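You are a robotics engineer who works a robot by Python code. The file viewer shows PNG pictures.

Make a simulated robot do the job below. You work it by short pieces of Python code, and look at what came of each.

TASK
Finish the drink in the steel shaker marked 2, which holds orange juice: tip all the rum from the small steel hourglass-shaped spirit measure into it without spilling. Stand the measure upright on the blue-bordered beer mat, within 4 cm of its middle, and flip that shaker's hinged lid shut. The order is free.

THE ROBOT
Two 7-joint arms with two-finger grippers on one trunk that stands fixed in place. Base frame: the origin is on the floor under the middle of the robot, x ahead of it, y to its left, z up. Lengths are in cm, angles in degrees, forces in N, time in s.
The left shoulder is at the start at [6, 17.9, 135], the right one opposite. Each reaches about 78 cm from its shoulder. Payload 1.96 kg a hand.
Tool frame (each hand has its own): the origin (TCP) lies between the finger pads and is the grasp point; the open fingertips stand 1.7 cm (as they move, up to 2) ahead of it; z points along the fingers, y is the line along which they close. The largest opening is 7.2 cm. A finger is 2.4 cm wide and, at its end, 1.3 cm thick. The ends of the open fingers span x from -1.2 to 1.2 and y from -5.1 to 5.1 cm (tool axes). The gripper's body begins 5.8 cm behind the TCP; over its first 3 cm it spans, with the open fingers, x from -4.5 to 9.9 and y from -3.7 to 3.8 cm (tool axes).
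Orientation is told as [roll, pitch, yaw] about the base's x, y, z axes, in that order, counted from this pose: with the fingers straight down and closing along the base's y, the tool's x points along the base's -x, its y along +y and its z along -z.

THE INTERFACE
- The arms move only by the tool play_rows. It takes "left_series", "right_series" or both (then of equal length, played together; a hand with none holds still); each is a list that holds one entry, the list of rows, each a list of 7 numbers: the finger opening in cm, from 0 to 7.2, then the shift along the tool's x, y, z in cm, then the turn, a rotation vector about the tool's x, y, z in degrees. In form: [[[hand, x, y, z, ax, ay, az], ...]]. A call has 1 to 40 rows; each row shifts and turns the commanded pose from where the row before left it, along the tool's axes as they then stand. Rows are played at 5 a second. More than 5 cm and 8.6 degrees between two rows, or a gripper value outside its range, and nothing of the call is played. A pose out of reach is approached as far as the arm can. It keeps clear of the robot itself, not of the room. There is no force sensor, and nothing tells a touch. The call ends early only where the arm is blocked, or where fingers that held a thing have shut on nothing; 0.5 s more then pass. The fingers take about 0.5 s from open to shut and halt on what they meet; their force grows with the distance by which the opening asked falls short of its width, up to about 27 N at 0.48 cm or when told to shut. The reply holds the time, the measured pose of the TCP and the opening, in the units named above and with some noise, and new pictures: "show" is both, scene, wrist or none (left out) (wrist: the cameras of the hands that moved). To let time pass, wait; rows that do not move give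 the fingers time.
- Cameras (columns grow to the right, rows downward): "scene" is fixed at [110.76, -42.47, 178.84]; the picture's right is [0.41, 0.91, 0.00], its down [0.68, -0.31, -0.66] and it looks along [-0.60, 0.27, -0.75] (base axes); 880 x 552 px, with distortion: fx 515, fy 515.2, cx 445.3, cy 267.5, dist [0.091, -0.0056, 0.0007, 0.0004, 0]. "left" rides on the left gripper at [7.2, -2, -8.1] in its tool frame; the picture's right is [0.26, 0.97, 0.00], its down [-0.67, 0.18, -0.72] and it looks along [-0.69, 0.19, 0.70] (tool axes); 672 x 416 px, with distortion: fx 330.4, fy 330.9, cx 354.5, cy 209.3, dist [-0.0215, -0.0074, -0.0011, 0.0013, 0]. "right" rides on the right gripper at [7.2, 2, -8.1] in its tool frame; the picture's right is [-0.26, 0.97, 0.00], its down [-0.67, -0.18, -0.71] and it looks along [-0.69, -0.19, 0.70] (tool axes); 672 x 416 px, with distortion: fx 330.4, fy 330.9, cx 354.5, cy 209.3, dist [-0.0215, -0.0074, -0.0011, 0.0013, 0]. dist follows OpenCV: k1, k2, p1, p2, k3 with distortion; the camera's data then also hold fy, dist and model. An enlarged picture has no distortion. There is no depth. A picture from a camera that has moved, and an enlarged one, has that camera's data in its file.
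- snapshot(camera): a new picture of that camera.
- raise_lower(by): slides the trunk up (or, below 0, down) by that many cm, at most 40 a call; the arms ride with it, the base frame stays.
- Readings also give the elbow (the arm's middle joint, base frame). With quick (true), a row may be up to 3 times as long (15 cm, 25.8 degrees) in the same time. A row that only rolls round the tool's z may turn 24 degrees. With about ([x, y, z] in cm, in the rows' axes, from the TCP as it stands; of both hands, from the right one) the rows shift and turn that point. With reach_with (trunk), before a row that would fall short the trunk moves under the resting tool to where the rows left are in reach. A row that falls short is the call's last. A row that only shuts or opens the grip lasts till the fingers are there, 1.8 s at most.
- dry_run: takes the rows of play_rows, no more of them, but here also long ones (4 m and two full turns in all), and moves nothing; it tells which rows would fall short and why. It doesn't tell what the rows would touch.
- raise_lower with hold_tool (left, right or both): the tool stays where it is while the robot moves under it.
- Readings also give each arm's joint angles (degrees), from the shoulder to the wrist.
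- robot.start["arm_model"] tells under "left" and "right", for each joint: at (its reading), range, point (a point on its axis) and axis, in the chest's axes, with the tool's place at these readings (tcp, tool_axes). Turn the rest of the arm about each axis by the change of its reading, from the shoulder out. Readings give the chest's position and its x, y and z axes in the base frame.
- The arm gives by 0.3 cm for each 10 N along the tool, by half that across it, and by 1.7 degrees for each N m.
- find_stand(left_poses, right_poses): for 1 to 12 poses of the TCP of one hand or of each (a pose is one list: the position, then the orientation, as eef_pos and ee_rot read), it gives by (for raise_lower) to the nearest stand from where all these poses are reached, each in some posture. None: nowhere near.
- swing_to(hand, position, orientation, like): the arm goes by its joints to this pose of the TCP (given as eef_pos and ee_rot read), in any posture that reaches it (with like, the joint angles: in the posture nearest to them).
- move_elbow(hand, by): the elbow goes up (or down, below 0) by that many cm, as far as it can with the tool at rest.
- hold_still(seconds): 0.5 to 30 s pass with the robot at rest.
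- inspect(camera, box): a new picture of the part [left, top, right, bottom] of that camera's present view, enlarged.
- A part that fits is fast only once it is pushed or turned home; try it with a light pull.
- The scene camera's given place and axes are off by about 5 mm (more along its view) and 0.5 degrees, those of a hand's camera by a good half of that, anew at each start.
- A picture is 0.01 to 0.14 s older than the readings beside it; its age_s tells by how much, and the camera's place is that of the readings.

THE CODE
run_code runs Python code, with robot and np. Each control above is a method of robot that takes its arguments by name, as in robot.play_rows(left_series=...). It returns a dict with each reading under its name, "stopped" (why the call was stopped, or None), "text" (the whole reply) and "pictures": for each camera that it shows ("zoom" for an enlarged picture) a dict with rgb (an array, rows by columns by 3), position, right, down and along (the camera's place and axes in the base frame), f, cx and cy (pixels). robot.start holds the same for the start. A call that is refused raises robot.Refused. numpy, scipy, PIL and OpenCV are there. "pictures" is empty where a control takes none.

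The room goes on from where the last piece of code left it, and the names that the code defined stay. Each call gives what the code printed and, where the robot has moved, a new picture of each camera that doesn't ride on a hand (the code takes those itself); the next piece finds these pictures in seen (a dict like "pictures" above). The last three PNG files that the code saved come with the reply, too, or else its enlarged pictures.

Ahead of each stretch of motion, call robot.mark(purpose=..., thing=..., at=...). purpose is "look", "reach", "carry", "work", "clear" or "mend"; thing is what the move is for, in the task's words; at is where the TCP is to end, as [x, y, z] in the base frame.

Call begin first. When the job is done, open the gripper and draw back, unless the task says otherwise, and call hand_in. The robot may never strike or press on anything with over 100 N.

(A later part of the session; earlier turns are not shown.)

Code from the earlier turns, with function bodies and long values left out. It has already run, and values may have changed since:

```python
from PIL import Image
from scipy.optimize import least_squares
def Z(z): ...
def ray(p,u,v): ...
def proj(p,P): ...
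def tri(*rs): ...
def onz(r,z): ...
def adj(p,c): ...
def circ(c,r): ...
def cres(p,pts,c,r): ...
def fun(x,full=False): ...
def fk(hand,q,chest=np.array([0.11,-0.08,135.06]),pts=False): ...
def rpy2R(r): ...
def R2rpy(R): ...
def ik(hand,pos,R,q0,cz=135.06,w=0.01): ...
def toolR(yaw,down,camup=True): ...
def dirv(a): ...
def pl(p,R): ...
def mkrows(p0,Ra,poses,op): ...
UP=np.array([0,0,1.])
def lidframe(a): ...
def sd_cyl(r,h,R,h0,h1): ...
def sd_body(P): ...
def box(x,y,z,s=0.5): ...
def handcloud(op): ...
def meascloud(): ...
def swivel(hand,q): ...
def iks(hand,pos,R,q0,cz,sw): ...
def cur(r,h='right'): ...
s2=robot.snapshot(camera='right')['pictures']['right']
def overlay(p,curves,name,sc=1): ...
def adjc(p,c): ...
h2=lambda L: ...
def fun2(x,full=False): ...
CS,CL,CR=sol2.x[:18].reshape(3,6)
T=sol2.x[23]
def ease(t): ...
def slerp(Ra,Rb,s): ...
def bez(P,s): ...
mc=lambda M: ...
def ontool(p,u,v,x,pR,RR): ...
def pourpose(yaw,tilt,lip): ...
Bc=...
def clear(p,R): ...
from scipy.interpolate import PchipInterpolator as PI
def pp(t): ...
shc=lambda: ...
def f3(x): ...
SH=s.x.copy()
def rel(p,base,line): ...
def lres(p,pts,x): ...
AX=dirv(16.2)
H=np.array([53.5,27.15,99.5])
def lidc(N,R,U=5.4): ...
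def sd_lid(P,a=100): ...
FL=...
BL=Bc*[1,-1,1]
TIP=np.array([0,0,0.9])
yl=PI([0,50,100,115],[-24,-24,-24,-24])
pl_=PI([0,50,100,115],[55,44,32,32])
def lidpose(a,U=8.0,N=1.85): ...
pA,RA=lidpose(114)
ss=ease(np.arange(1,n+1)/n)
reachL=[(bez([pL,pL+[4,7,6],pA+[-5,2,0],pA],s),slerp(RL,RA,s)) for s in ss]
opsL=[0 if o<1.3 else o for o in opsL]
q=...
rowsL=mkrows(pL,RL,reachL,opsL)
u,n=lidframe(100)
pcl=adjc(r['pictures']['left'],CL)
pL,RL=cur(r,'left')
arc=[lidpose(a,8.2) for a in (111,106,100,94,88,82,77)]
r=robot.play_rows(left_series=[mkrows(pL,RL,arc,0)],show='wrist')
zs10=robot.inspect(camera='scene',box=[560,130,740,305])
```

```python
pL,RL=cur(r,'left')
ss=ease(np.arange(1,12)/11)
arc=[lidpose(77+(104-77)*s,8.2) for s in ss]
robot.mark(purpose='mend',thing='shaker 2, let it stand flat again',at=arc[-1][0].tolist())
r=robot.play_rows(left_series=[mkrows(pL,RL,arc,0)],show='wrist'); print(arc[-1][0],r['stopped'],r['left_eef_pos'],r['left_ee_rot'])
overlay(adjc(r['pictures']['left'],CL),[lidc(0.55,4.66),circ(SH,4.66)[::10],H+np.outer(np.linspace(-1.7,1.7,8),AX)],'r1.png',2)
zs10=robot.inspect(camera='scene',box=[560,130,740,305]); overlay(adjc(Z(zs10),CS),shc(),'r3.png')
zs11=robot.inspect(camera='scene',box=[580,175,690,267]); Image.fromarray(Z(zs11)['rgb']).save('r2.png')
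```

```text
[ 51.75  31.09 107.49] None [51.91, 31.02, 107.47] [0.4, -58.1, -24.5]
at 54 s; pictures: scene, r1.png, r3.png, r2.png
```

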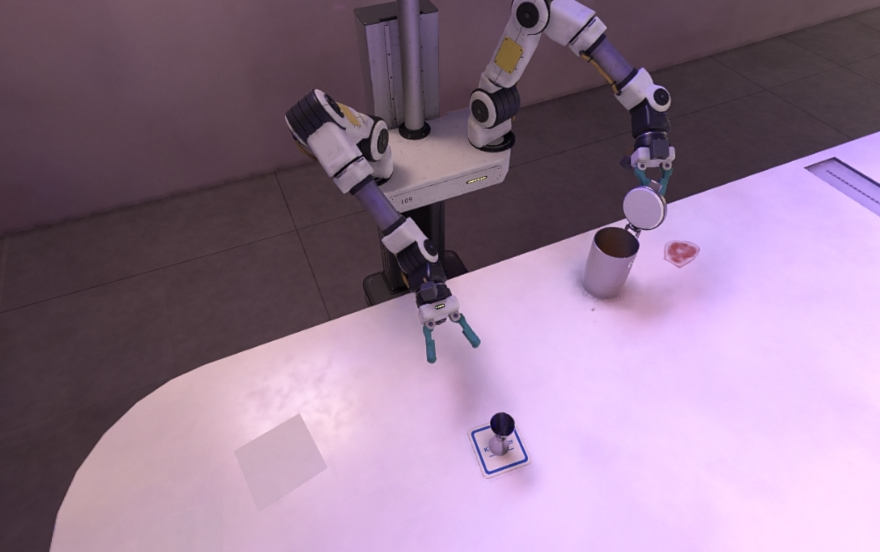

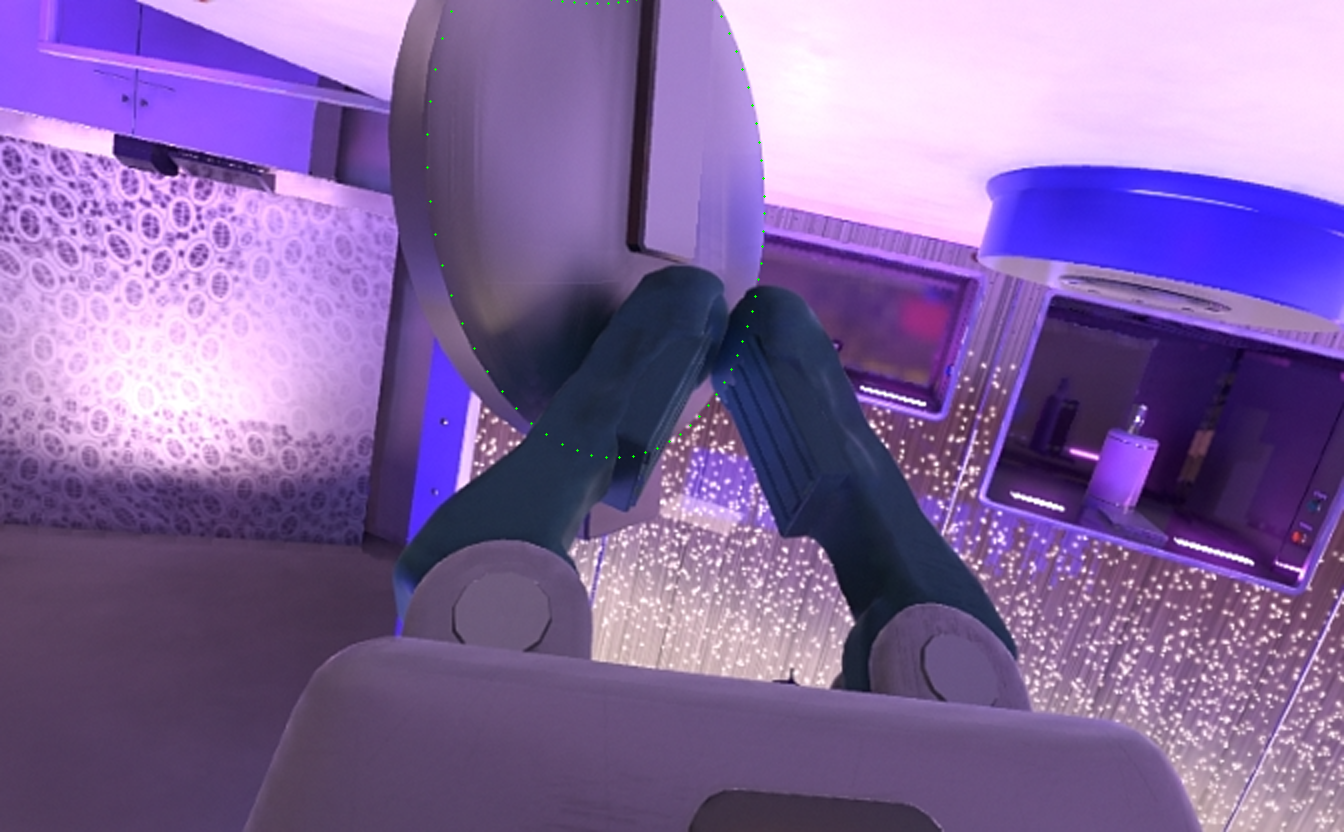

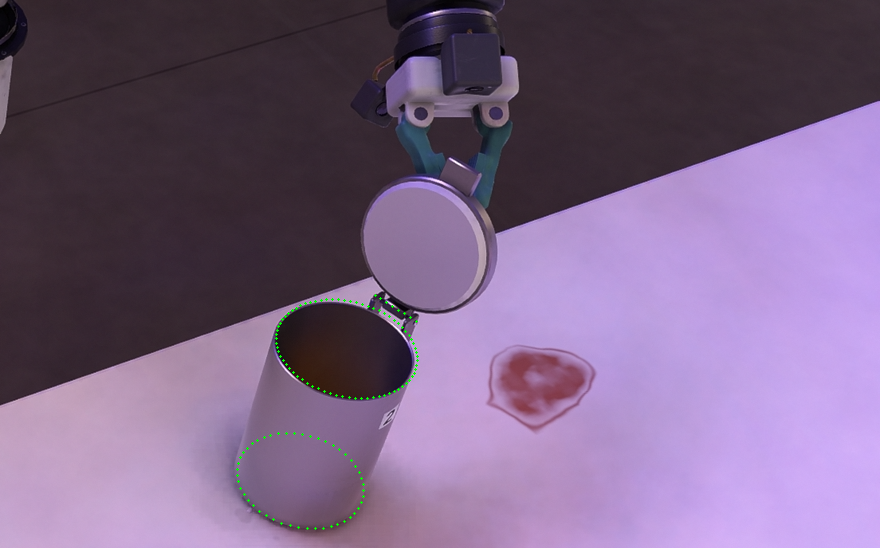

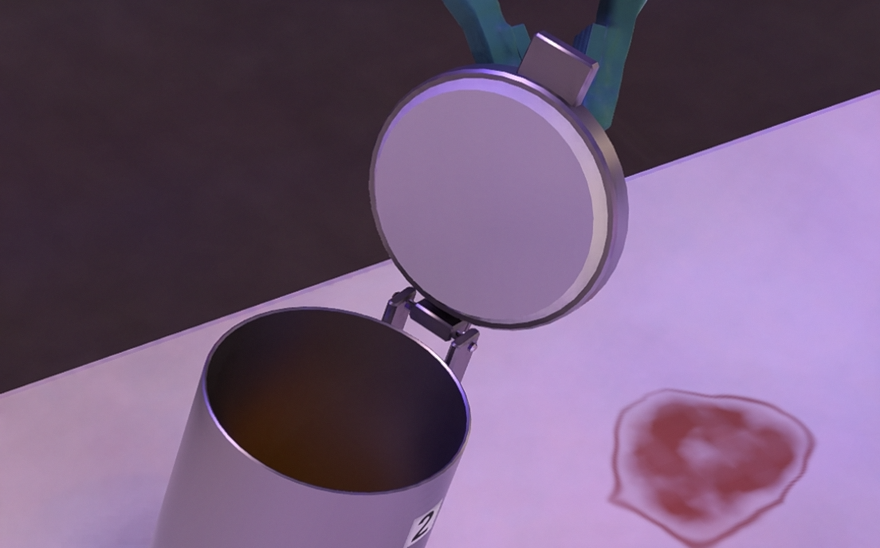

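```python
pR,RR=cur(r)
for yw in (80,88,96):
    Rv=toolR(yw,15); pv=np.array([*SH[:2],96.5])-6.2*dirv(yw)
    n_=18; ss=ease(np.arange(1,n_+1)/n_)
    way=[(bez([pR,pR+[-6,8,1],pv-10*dirv(yw),pv],s),slerp(RR,Rv,s)) for s in ss]
    print(yw,robot.dry_run(right_series=[mkrows(pR,RR,way+[(pv+2.3*dirv(yw),Rv)],7.2)])['text'])
    for sw in (30,50,70):
      for q0 in ([10,60,60,80,90,20,40],[10,60,60,80,-60,-30,160]):
        q,e=iks('right',pv+2*dirv(yw),Rv,np.array(q0,float),106,sw); print('  ',sw,q.round(0),round(e,2),round(swivel('right',q)))
# open fingertip shape from the first right-hand picture
p0=adjc(s2,CR); pp0,RR0=np.array([49.52,-32.21,93.94]),rpy2R([0,68.9,180])
for nm,uv,x in [('R tip',(972,194),0.8),('R inner top',(935,215),0.8),('R inner',(921,250),1.0),('R pad rear',(910,390),1.0),('L tip',(465,311),0.8),('L inner',(490,350),1.0),('L pad rear',(493,466),1.0)]:
    print(nm,ontool(p0,uv[0]/2,uv[1]/2,x,pp0,RR0))
```

```text
80 every row is in reach
   30 [ 3. 58. 36. 81. 76. 39. 49.] 0.0 30
   30 [ 3. 58. 36. 81. 76. 39. 49.] 0.0 30
   50 [13. 68. 55. 81. 52. 28. 58.] 0.0 50
   50 [13. 68. 55. 81. 52. 28. 58.] 0.0 50
   70 [20. 80. 72. 81. 14. 21. 83.] 0.0 70
   70 [20. 80. 72. 81. 14. 21. 83.] 0.0 70
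88 every row is in reach
   30 [ 0. 62. 34. 71. 63. 48. 59.] 0.0 30
   30 [ 0. 62. 34. 71. 63. 48. 59.] 0.0 30
   50 [10. 71. 54. 71. 39. 39. 69.] 0.0 50
   50 [10. 71. 54. 71. 39. 39. 69.] 0.0 50
   70 [16. 82. 71. 71. 10. 35. 85.] 0.0 70
   70 [16. 82. 71. 71. 10. 35. 85.] 0.0 70
96 every row is in reach
   30 [ 2. 72. 44. 58. 42. 55. 71.] 0.06 41
   30 [ 2. 72. 44. 58. 42. 55. 71.] 0.06 41
   50 [ 5. 75. 52. 57. 32. 53. 74.] 0.0 50
   50 [ 5. 75. 52. 57. 32. 53. 74.] 0.0 50
   70 [10. 84. 70. 57.  7. 50. 85.] 0.0 70
   70 [10. 84. 70. 57.  7. 50. 85.] 0.0 70
R tip [0.8  4.55 2.14]
R inner top [0.8  3.86 1.76]
R inner [1.   3.37 0.58]
R pad rear [ 1.    2.6  -2.28]
L tip [ 0.8  -4.83  2.23]
L inner [ 1.   -3.74  0.48]
L pad rear [ 1.   -3.   -2.24]
at 54 s; pictures: scene
```

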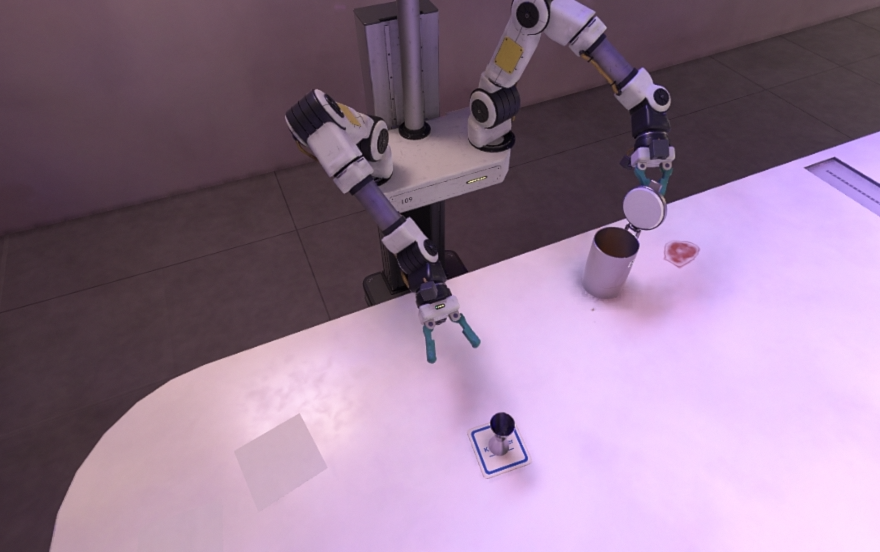

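```python
yw=86; Rv=toolR(yw,15); pv=np.array([*SH[:2],96.5])-5.5*dirv(yw)
n_=19; ss=ease(np.arange(1,n_+1)/n_)
way=[(bez([pR,pR+[-6,8,1],pv-10*dirv(yw),pv],s),slerp(RR,Rv,s)) for s in ss]
rows=mkrows(pR,RR,way,7.2); print(robot.dry_run(right_series=[rows])['text'])
robot.mark(purpose='reach',thing='shaker 2, to steady it',at=(pv+1.2*dirv(yw)).tolist())
r=robot.play_rows(right_series=[rows],show='wrist'); print(pv,R2rpy(Rv),r['stopped'],r['text'])
overlay(adjc(r['pictures']['right'],CR),[circ(SH,4.66)[::10],circ([*SH[:2],T],4.6)[::15]],'r1.png',2)
zs10=robot.inspect(camera='scene',box=[540,170,700,305]); overlay(adjc(Z(zs10),CS),shc(),'r3.png')
```

```text
every row is in reach
[54.6  16.57 96.5 ] [ -0.  75. -94.] None time_s: 58.8
left_eef_pos: [51.8, 31.03, 107.39]
left_ee_rot: [0.3, -58.0, -24.4]
left_opening: 0.0
left_joint angles: [18.1, 11.6, -15.5, 112.0, 78.0, 49.3, -108.6]
left_elbow: [14.31, 21.44, 131.78]
right_eef_pos: [54.76, 16.35, 96.4]
right_ee_rot: [0.7, 75.0, -93.4]
right_opening: 7.17
right_joint angles: [22.6, 98.8, 92.0, 76.5, -35.6, 35.0, 111.9]
right_elbow: [32.1, -24.88, 102.12]
right joints allow a turn about the tool's z of: [110.0, -220.0]
trunk travel left (down, up): [-60.5, 38.5]
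chest position: [0.31, 0.15, 106.04]
chest axes: [[1.0, 0.0, -0.0022], [0.0, 1.0, -0.0007], [0.0022, 0.0007, 1.0]]
at 59 s; pictures: scene, r1.png, r3.png
```

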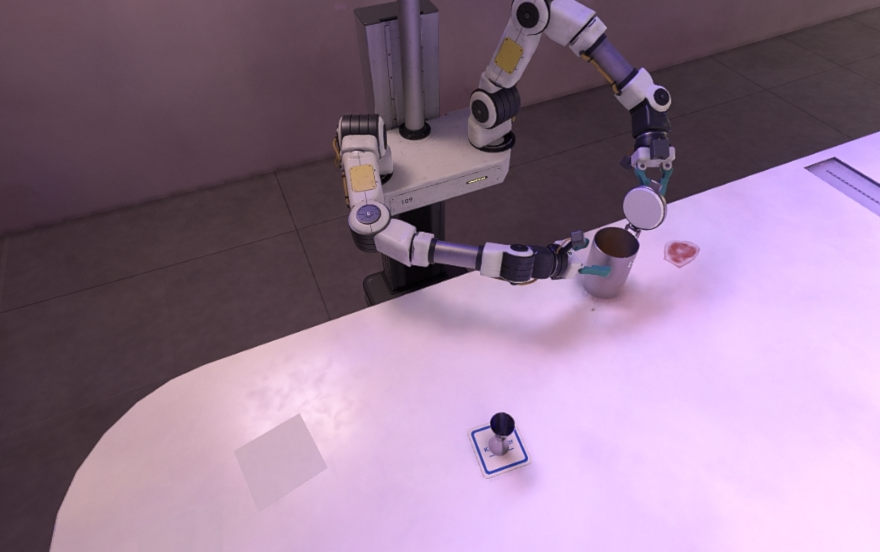

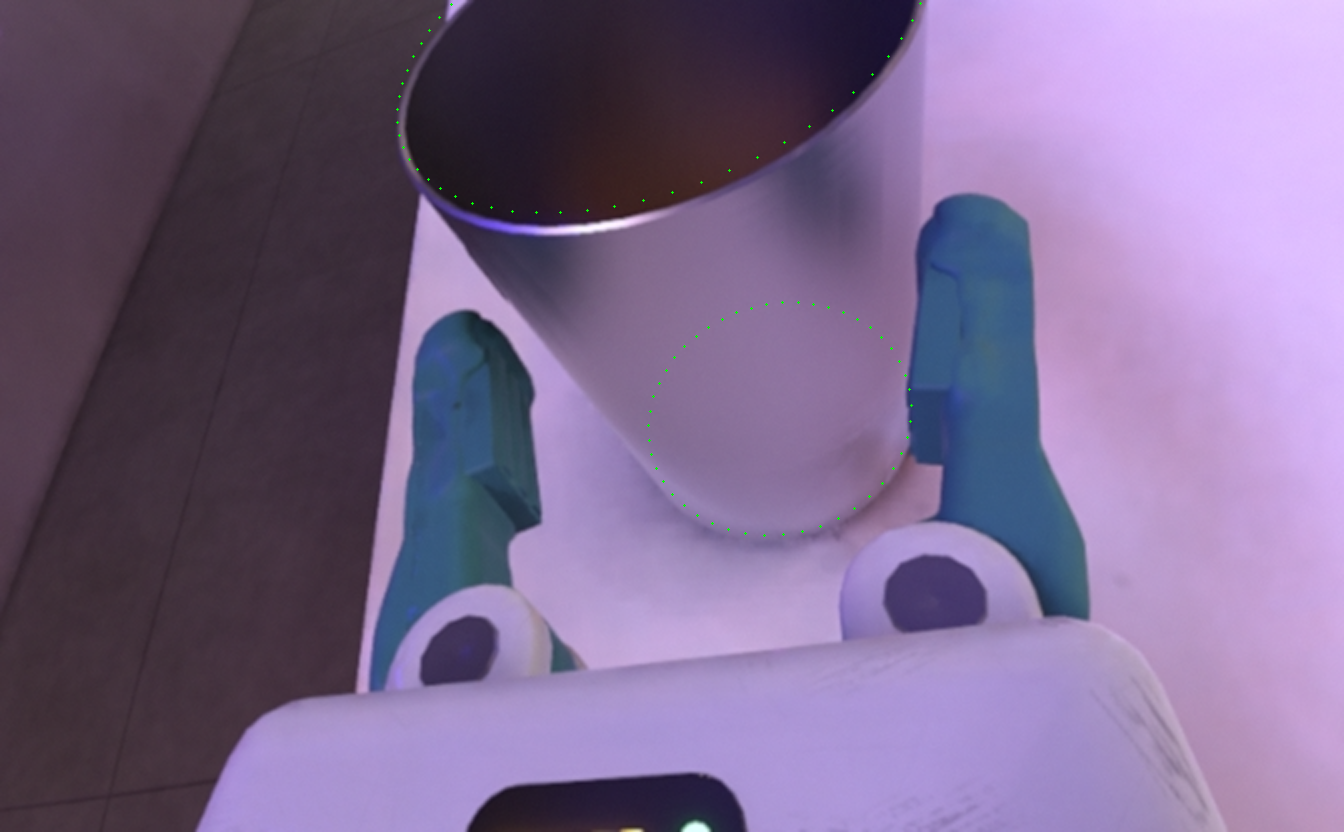

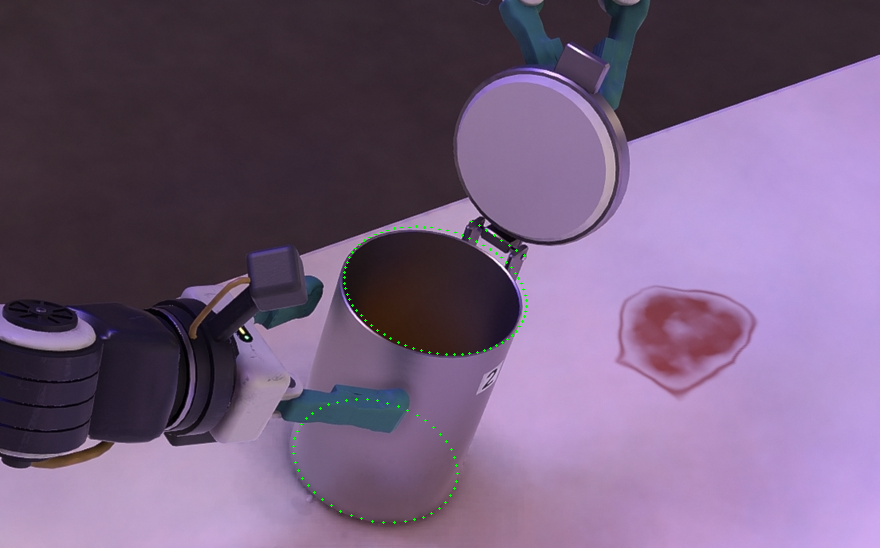

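```python
pR,RR=cur(r); pc=adjc(r['pictures']['right'],CR)
rim=h2([(447,18),(412,72),(398,130),(412,180),(455,218),(530,235),(620,228),(710,201),(800,156),(875,92),(918,25)])
s=least_squares(lambda x:cres(pc,rim,x,4.66),SH); print(s.x,s.fun)
fw=RR[:,2]*[1,1,0]; fw/=np.linalg.norm(fw); rt=np.cross(fw,UP)
d=s.x-pR; print(d@fw,d@rt,d[2])
# the camera sees the fingers' middle at tool y=-0.17 and their tips 0.3 too far
step=fw*(d@fw-4.45)+rt*(d@rt+0.17); print(step)
ss=ease(np.arange(1,5)/4)
r=robot.play_rows(right_series=[mkrows(pR,RR,[(pR+step*x,RR) for x in ss],7.2)],show='wrist'); print(r['stopped'],r['right_eef_pos'],r['right_ee_rot'])
overlay(adjc(r['pictures']['right'],CR),[circ(s.x,4.66)[::10],circ([*s.x[:2],96.8],4.66)[::10],circ([*SH[:2],T],4.6)[::15]],'r1.png',2)
zs10=robot.inspect(camera='scene',box=[540,170,700,305]); overlay(adjc(Z(zs10),CS),shc(),'r3.png')
```

```text
[54.91 21.76 99.05] [ 0.07 -0.03 -0.06 -0.03  0.02  0.03  0.02  0.    0.02 -0.01 -0.03]
5.4052354204583235 -0.2348774041710994 2.6485437682371895
[ 0.    0.96 -0.  ]
None [54.81, 17.53, 96.41] [0.7, 75.0, -93.4]
at 60 s; pictures: scene, r1.png, r3.png
```

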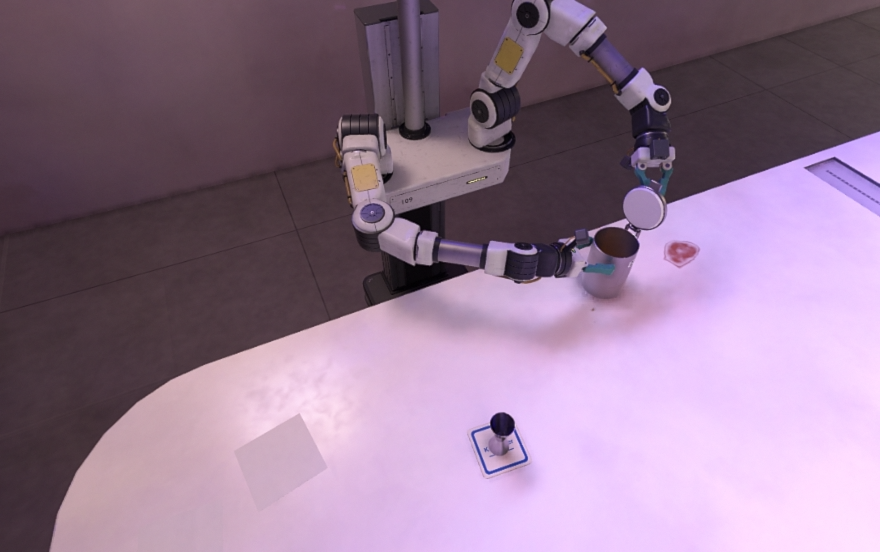

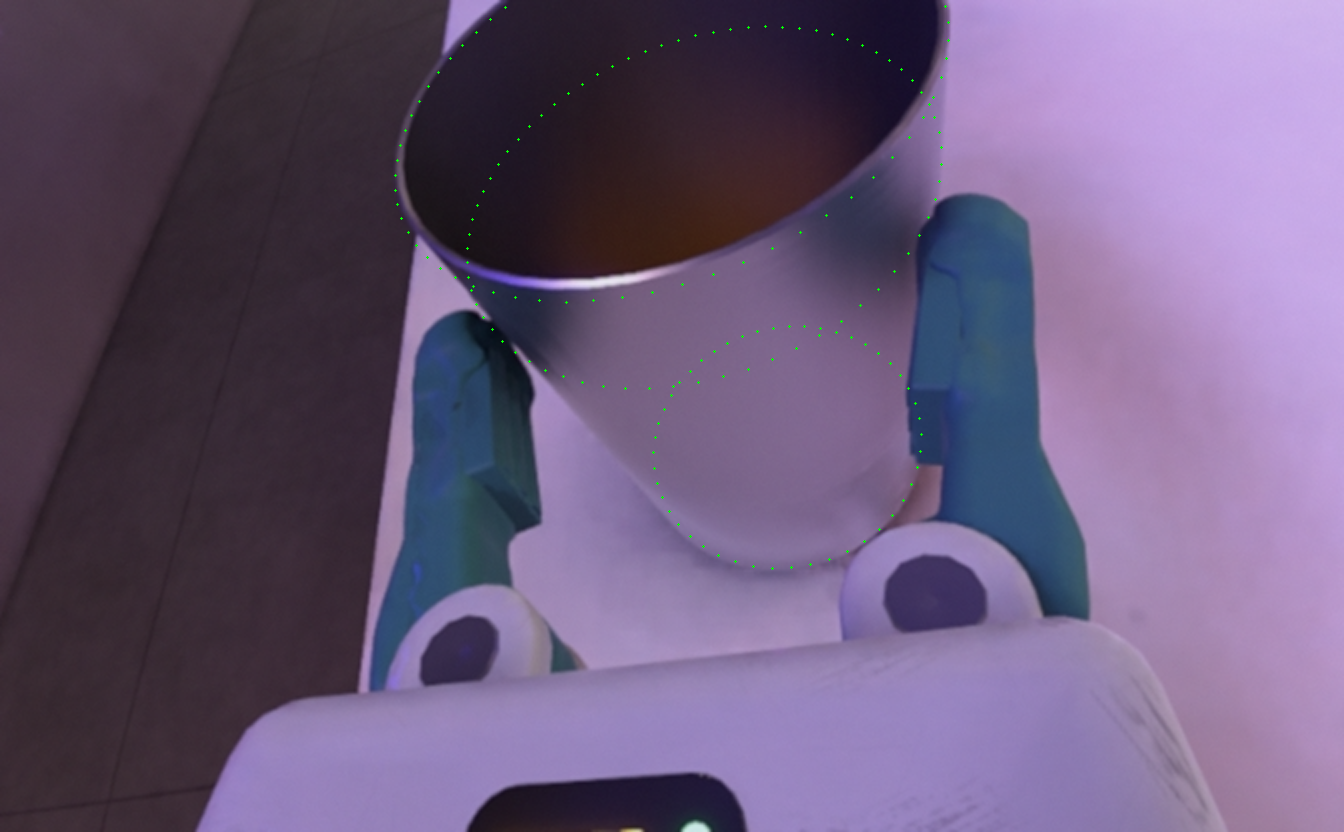

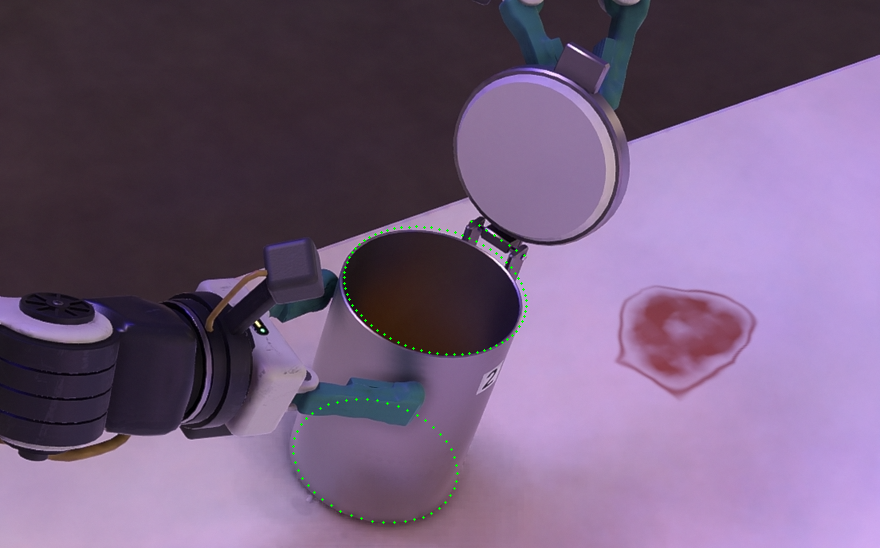

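```python
pL,RL=cur(r,'left'); pR,RR=cur(r)
angs=(103,100.5,97,93,89,86,84)
arc=[lidpose(a,8.4) for a in angs]
rr=[(pR+fw*0.25*min(1,(i+1)/2),RR) for i in range(len(angs))]
robot.mark(purpose='work',thing="shaker 2's hinged lid",at=lidpose(0)[0].tolist())
r=robot.play_rows(left_series=[mkrows(pL,RL,arc,0)],right_series=[mkrows(pR,RR,rr,7.2)],show='wrist'); print(arc[-1][0],r['stopped'],r['left_eef_pos'],r['left_ee_rot'],r['right_eef_pos'],r['right_ee_rot'])
def look():
    a=[robot.snapshot(camera=c)['pictures'][c] for c in('left','right')]
    overlay(adjc(a[1],CR),[circ(SH,4.66)[::10],circ([*SH[:2],T],4.6)[::15]],'tmp.png')
    Image.fromarray(np.hstack([a[0]['rgb'],np.array(Image.open('tmp.png'))])).save('r1.png')
    import os; os.remove('tmp.png')
    z=robot.inspect(camera='scene',box=[540,170,700,305]); overlay(adjc(Z(z),CS),shc(),'r3.png')
    return a
a=look()
```

```text
[ 52.55  28.38 108.55] None [52.72, 28.42, 108.66] [0.1, -56.2, -24.3] [54.65, 17.59, 96.5] [0.7, 75.0, -93.4]
at 62 s; pictures: scene, r1.png, r3.png
```

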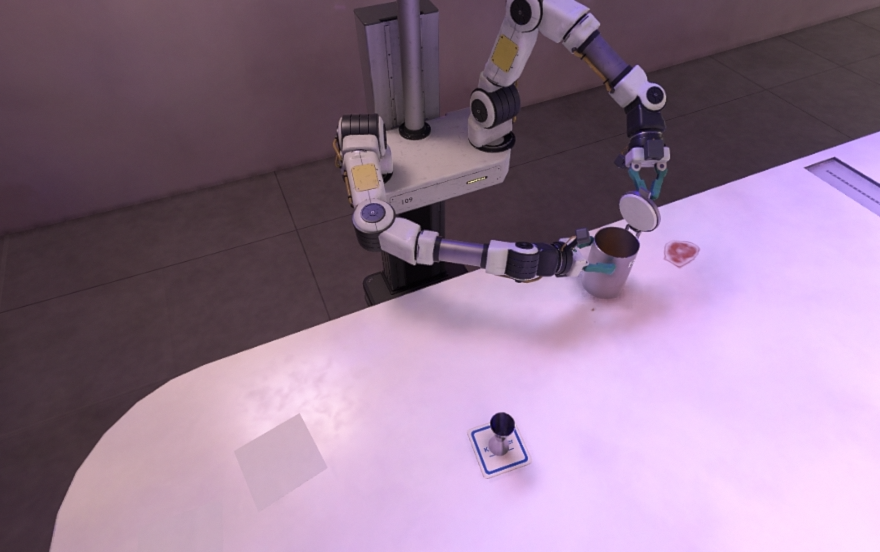

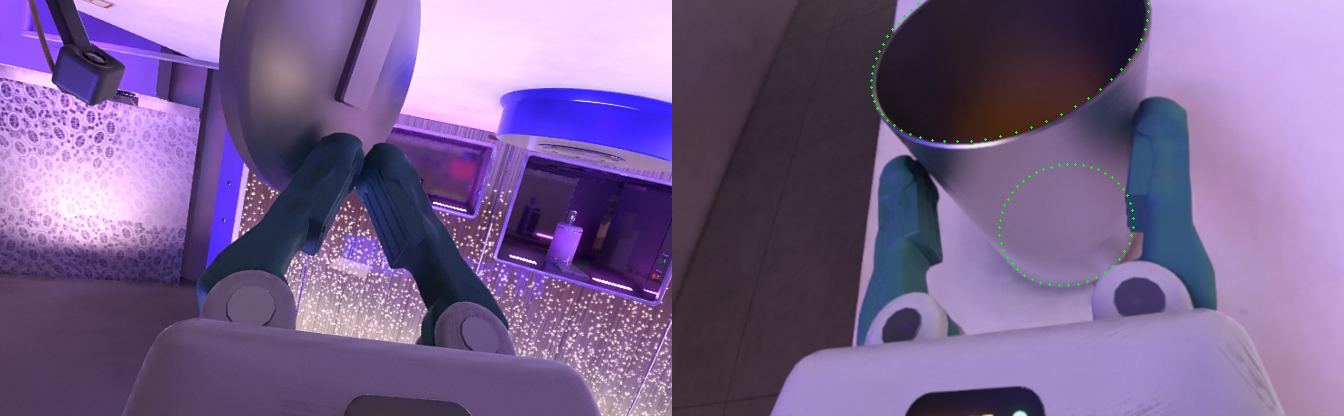

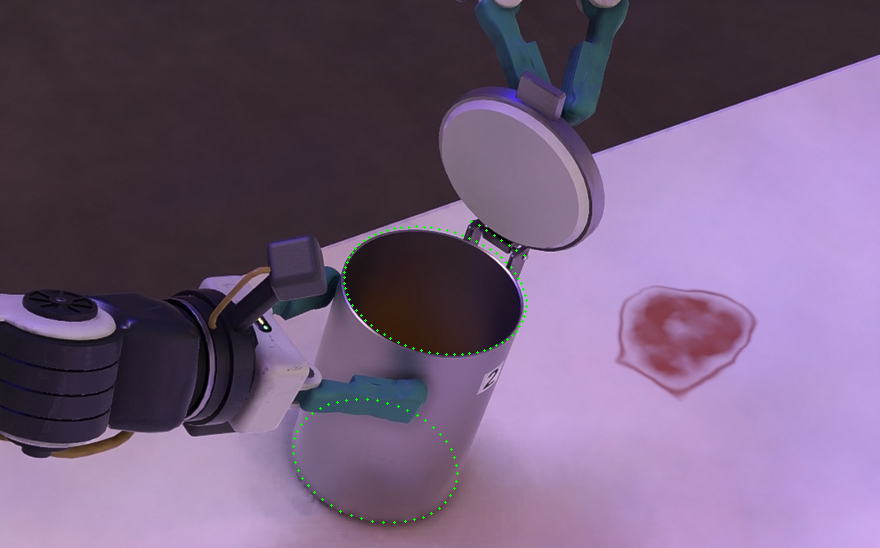

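```python
pL,RL=cur(r,'left')
ss=ease(np.arange(1,16)/15)
arc=[lidpose(84+(8-84)*s,8.4-0.2*s) for s in ss]
rows=mkrows(pL,RL,arc,0)
d=robot.dry_run(left_series=[mkrows(pL,RL,arc+[lidpose(-5,8.2)],0)]); print(d['text'])
if d['text'].startswith('every row'):
    r=robot.play_rows(left_series=[rows]); print(arc[-1][0],r['stopped'],r['left_eef_pos'],r['left_ee_rot'],r['right_eef_pos'],r['right_ee_rot'])
    a=look()
```

```text
every row is in reach
[ 55.2   19.82 103.19] None [55.08, 19.68, 103.21] [-0.3, -36.3, -23.5] [54.64, 17.57, 96.5] [0.7, 75.0, -93.5]
at 65 s; pictures: scene, r1.png, r3.png
```

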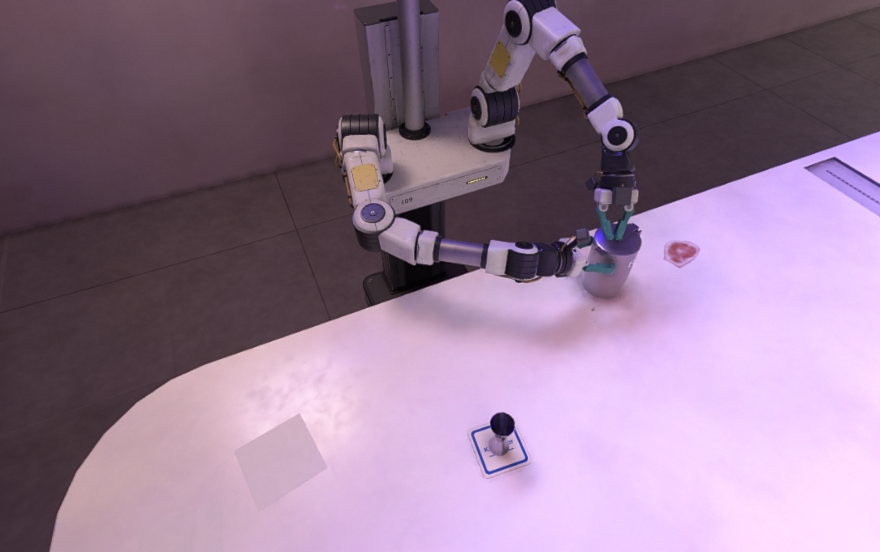

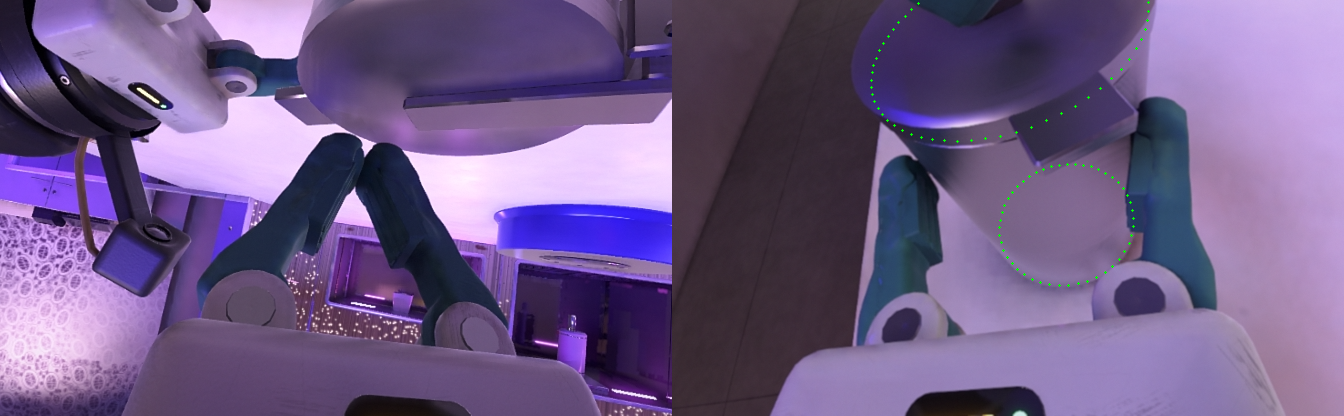

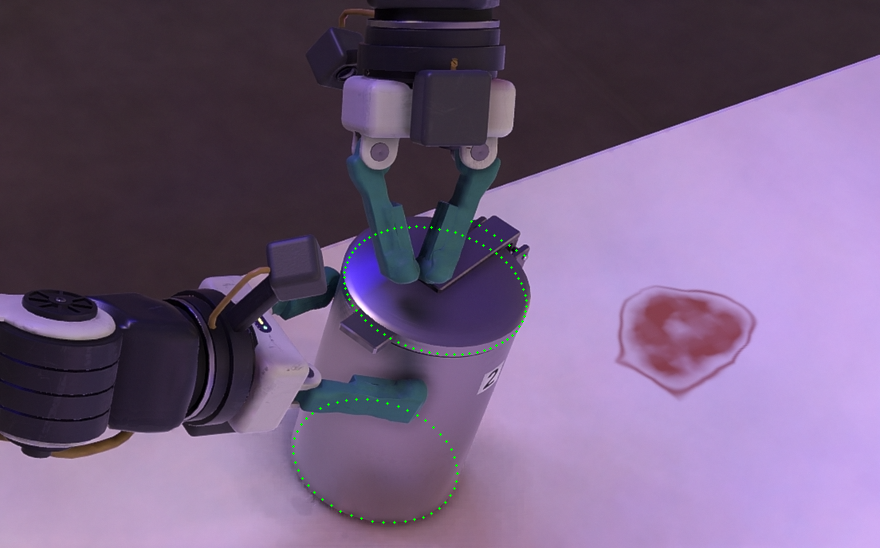

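```python
def g(z,name,sc=2):
    a=Z(z)['rgb'].astype(float); a=(255*(a/255)**0.7).astype(np.uint8); im=Image.fromarray(a); im.resize((int(im.width*sc),int(im.height*sc)),Image.BICUBIC).save(name)
g(robot.inspect(camera='scene',box=[575,215,660,275]),'r1.png',1.5)
g(robot.inspect(camera='right',box=[190,85,400,185]),'r2.png')
g(robot.inspect(camera='left',box=[260,0,672,170]),'r3.png')
```

```text
at 65 s; pictures: r1.png, r2.png, r3.png
```

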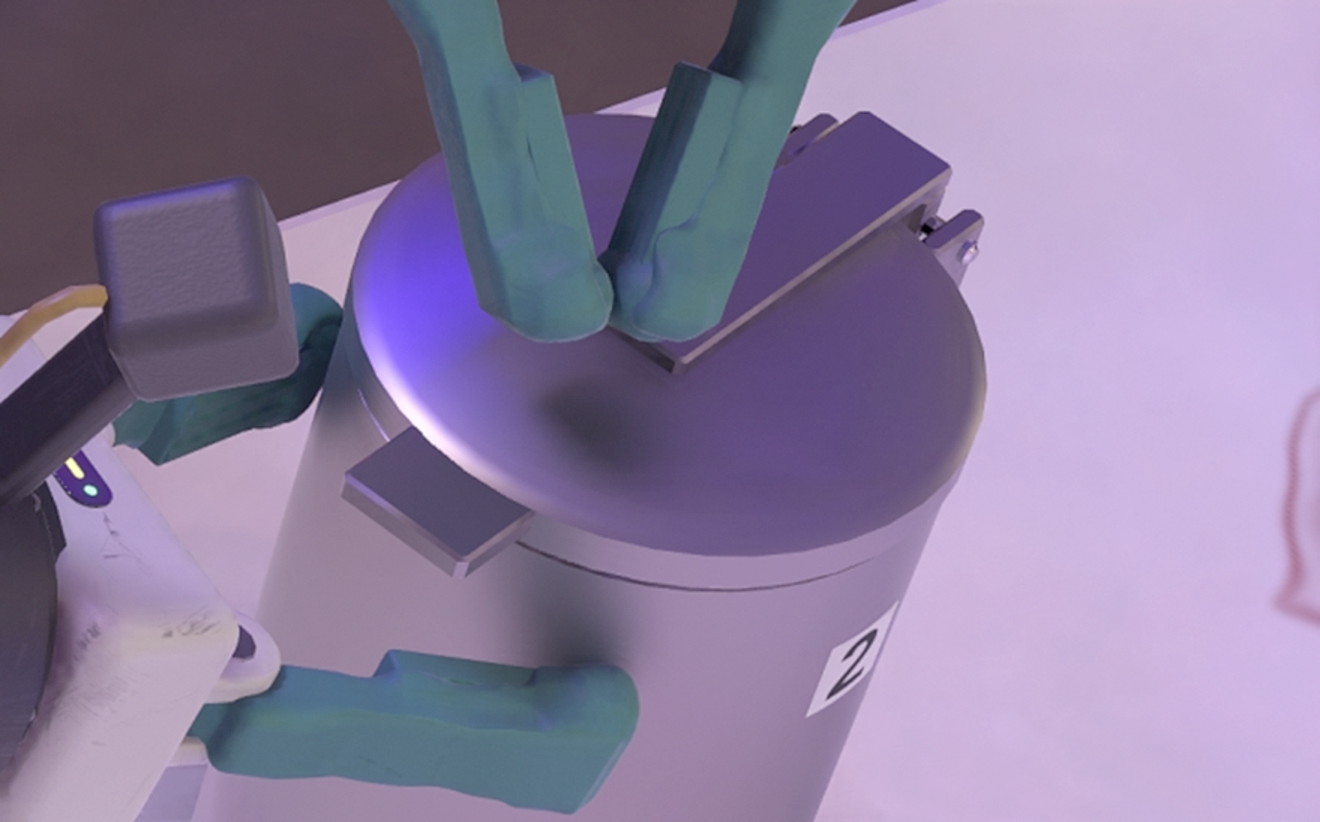

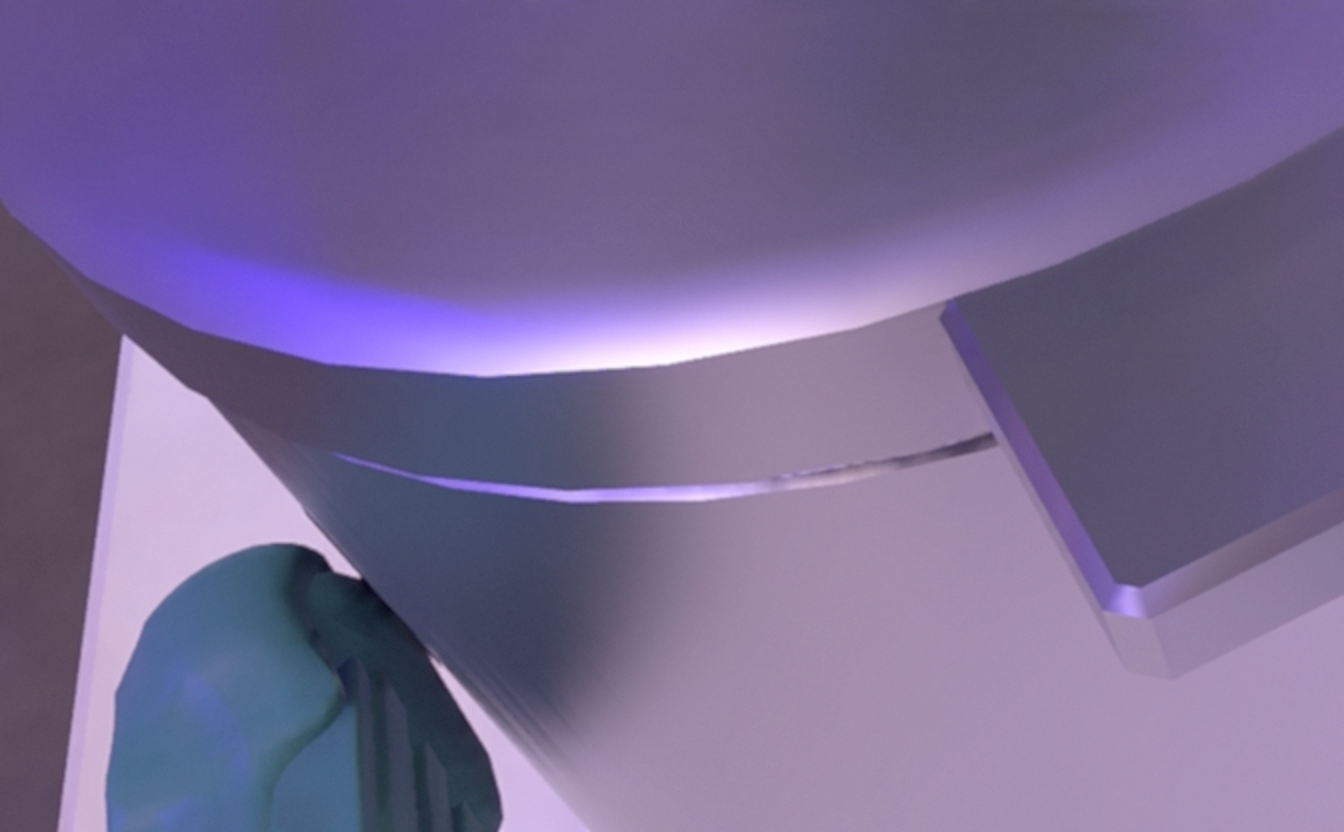

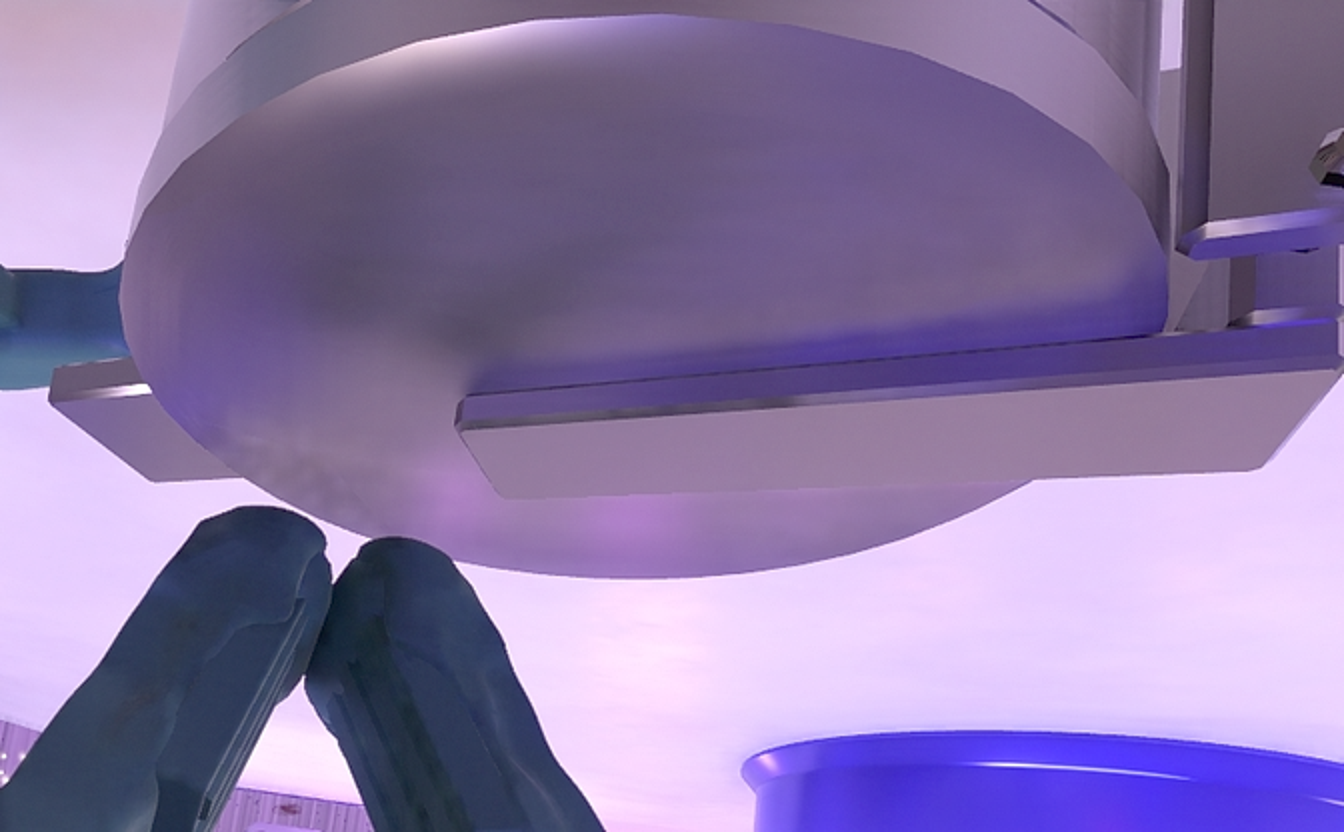

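```python
pL,RL=cur(r,'left'); pR,RR=cur(r)
ss=ease(np.arange(1,10)/9)
eL=pL+[-11,6,11]; eR=pR+[-2,-14,2]
ll=[(bez([pL,pL+[-1.5,0.7,5],eL],s),RL) for s in ss]; rr=[(bez([pR,pR-6*fw,eR],s),RR) for s in ss]
rl=mkrows(pL,RL,ll,[0,0,2,3.5,5,6.3,7.2,7.2,7.2]); rr_=mkrows(pR,RR,rr,7.2)
d=robot.dry_run(left_series=[rl],right_series=[rr_]); print(d['text'])
if d['text'].startswith('every row'):
    robot.mark(purpose='clear',thing='shaker 2',at=eL.tolist())
    r=robot.play_rows(left_series=[rl],right_series=[rr_],show='wrist'); print(r['stopped'],r['text'])
    Image.fromarray(np.hstack([r['pictures'][c]['rgb'] for c in('left','right')])).save('r1.png')
    z=robot.inspect(camera='scene',box=[520,200,720,335]); Image.fromarray(Z(z)['rgb']).save('r2.png')
    z=robot.inspect(camera='scene',box=[340,290,620,490]); Image.fromarray(Z(z)['rgb']).save('r3.png')
```

```text
every row is in reach
None time_s: 67.3
left_eef_pos: [44.32, 25.72, 114.05]
left_ee_rot: [-0.1, -36.6, -23.6]
left_opening: 7.19
left_joint angles: [3.7, -9.7, -18.4, 112.5, 28.4, 53.4, -58.6]
left_elbow: [4.67, 18.67, 133.14]
right_eef_pos: [52.79, 3.53, 98.51]
right_ee_rot: [0.8, 75.1, -93.3]
right_opening: 7.17
right_joint angles: [45.9, 98.5, 93.0, 92.2, -34.3, 43.6, 111.3]
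right_elbow: [27.06, -34.74, 102.33]
left joints allow a turn about the tool's z of: [120.0, -230.0]
right joints allow a turn about the tool's z of: [120.0, -290.0]
trunk travel left (down, up): [-60.5, 38.5]
chest position: [0.13, 0.01, 105.94]
chest axes: [[1.0, 0.0, -0.0018], [0.0, 1.0, -0.0001], [0.0018, 0.0001, 1.0]]
at 67 s; pictures: scene, r1.png, r2.png, r3.png
```

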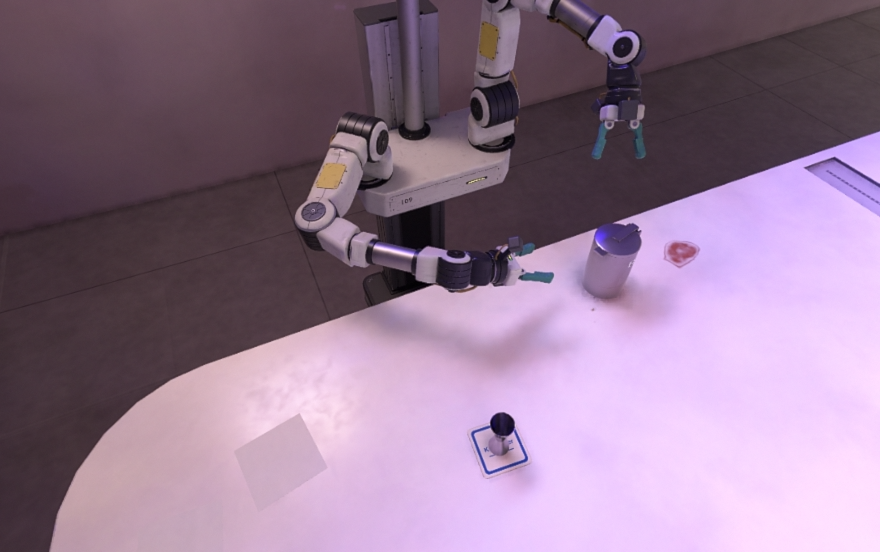

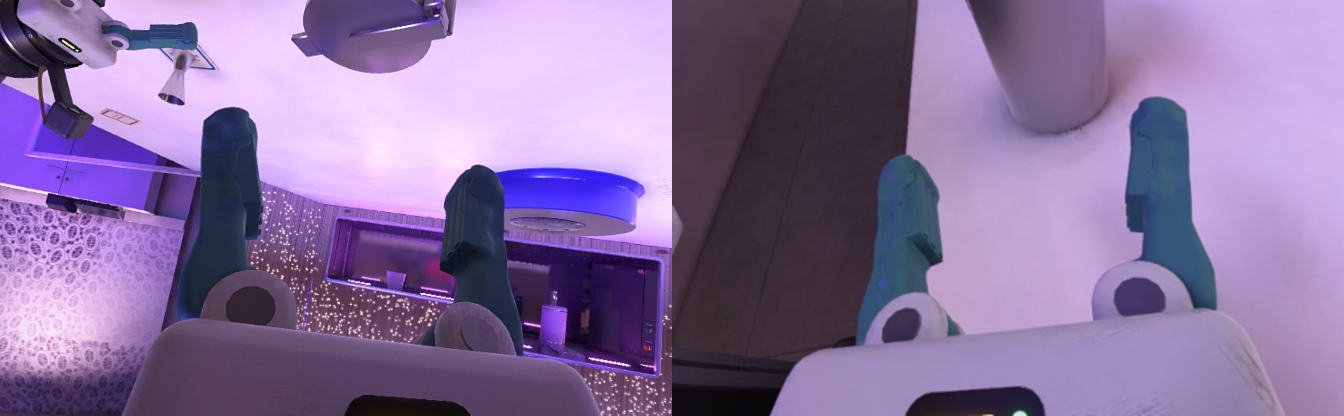

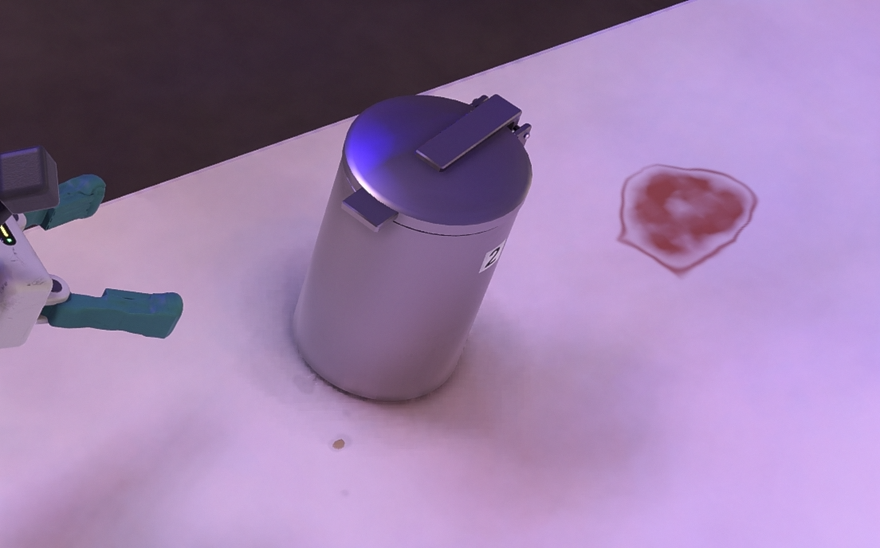

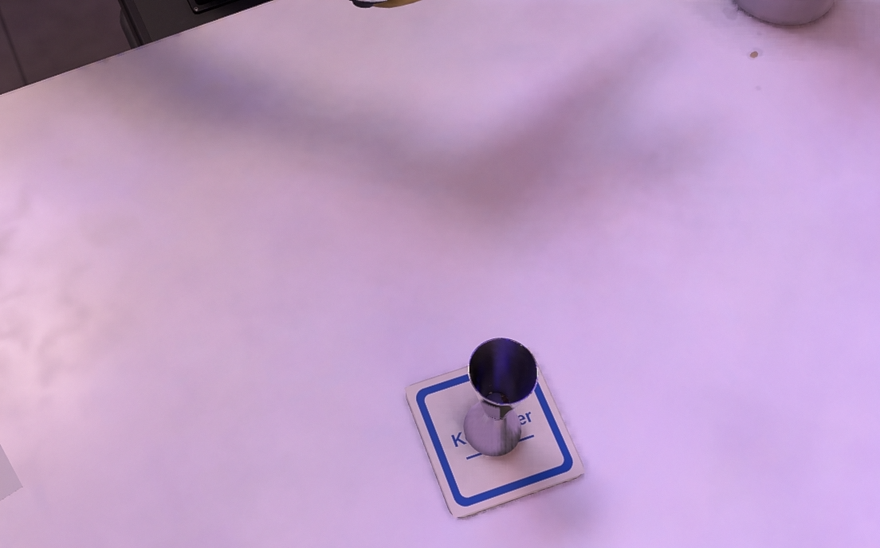

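Request:
hand_in()

```text
Handed in.
```

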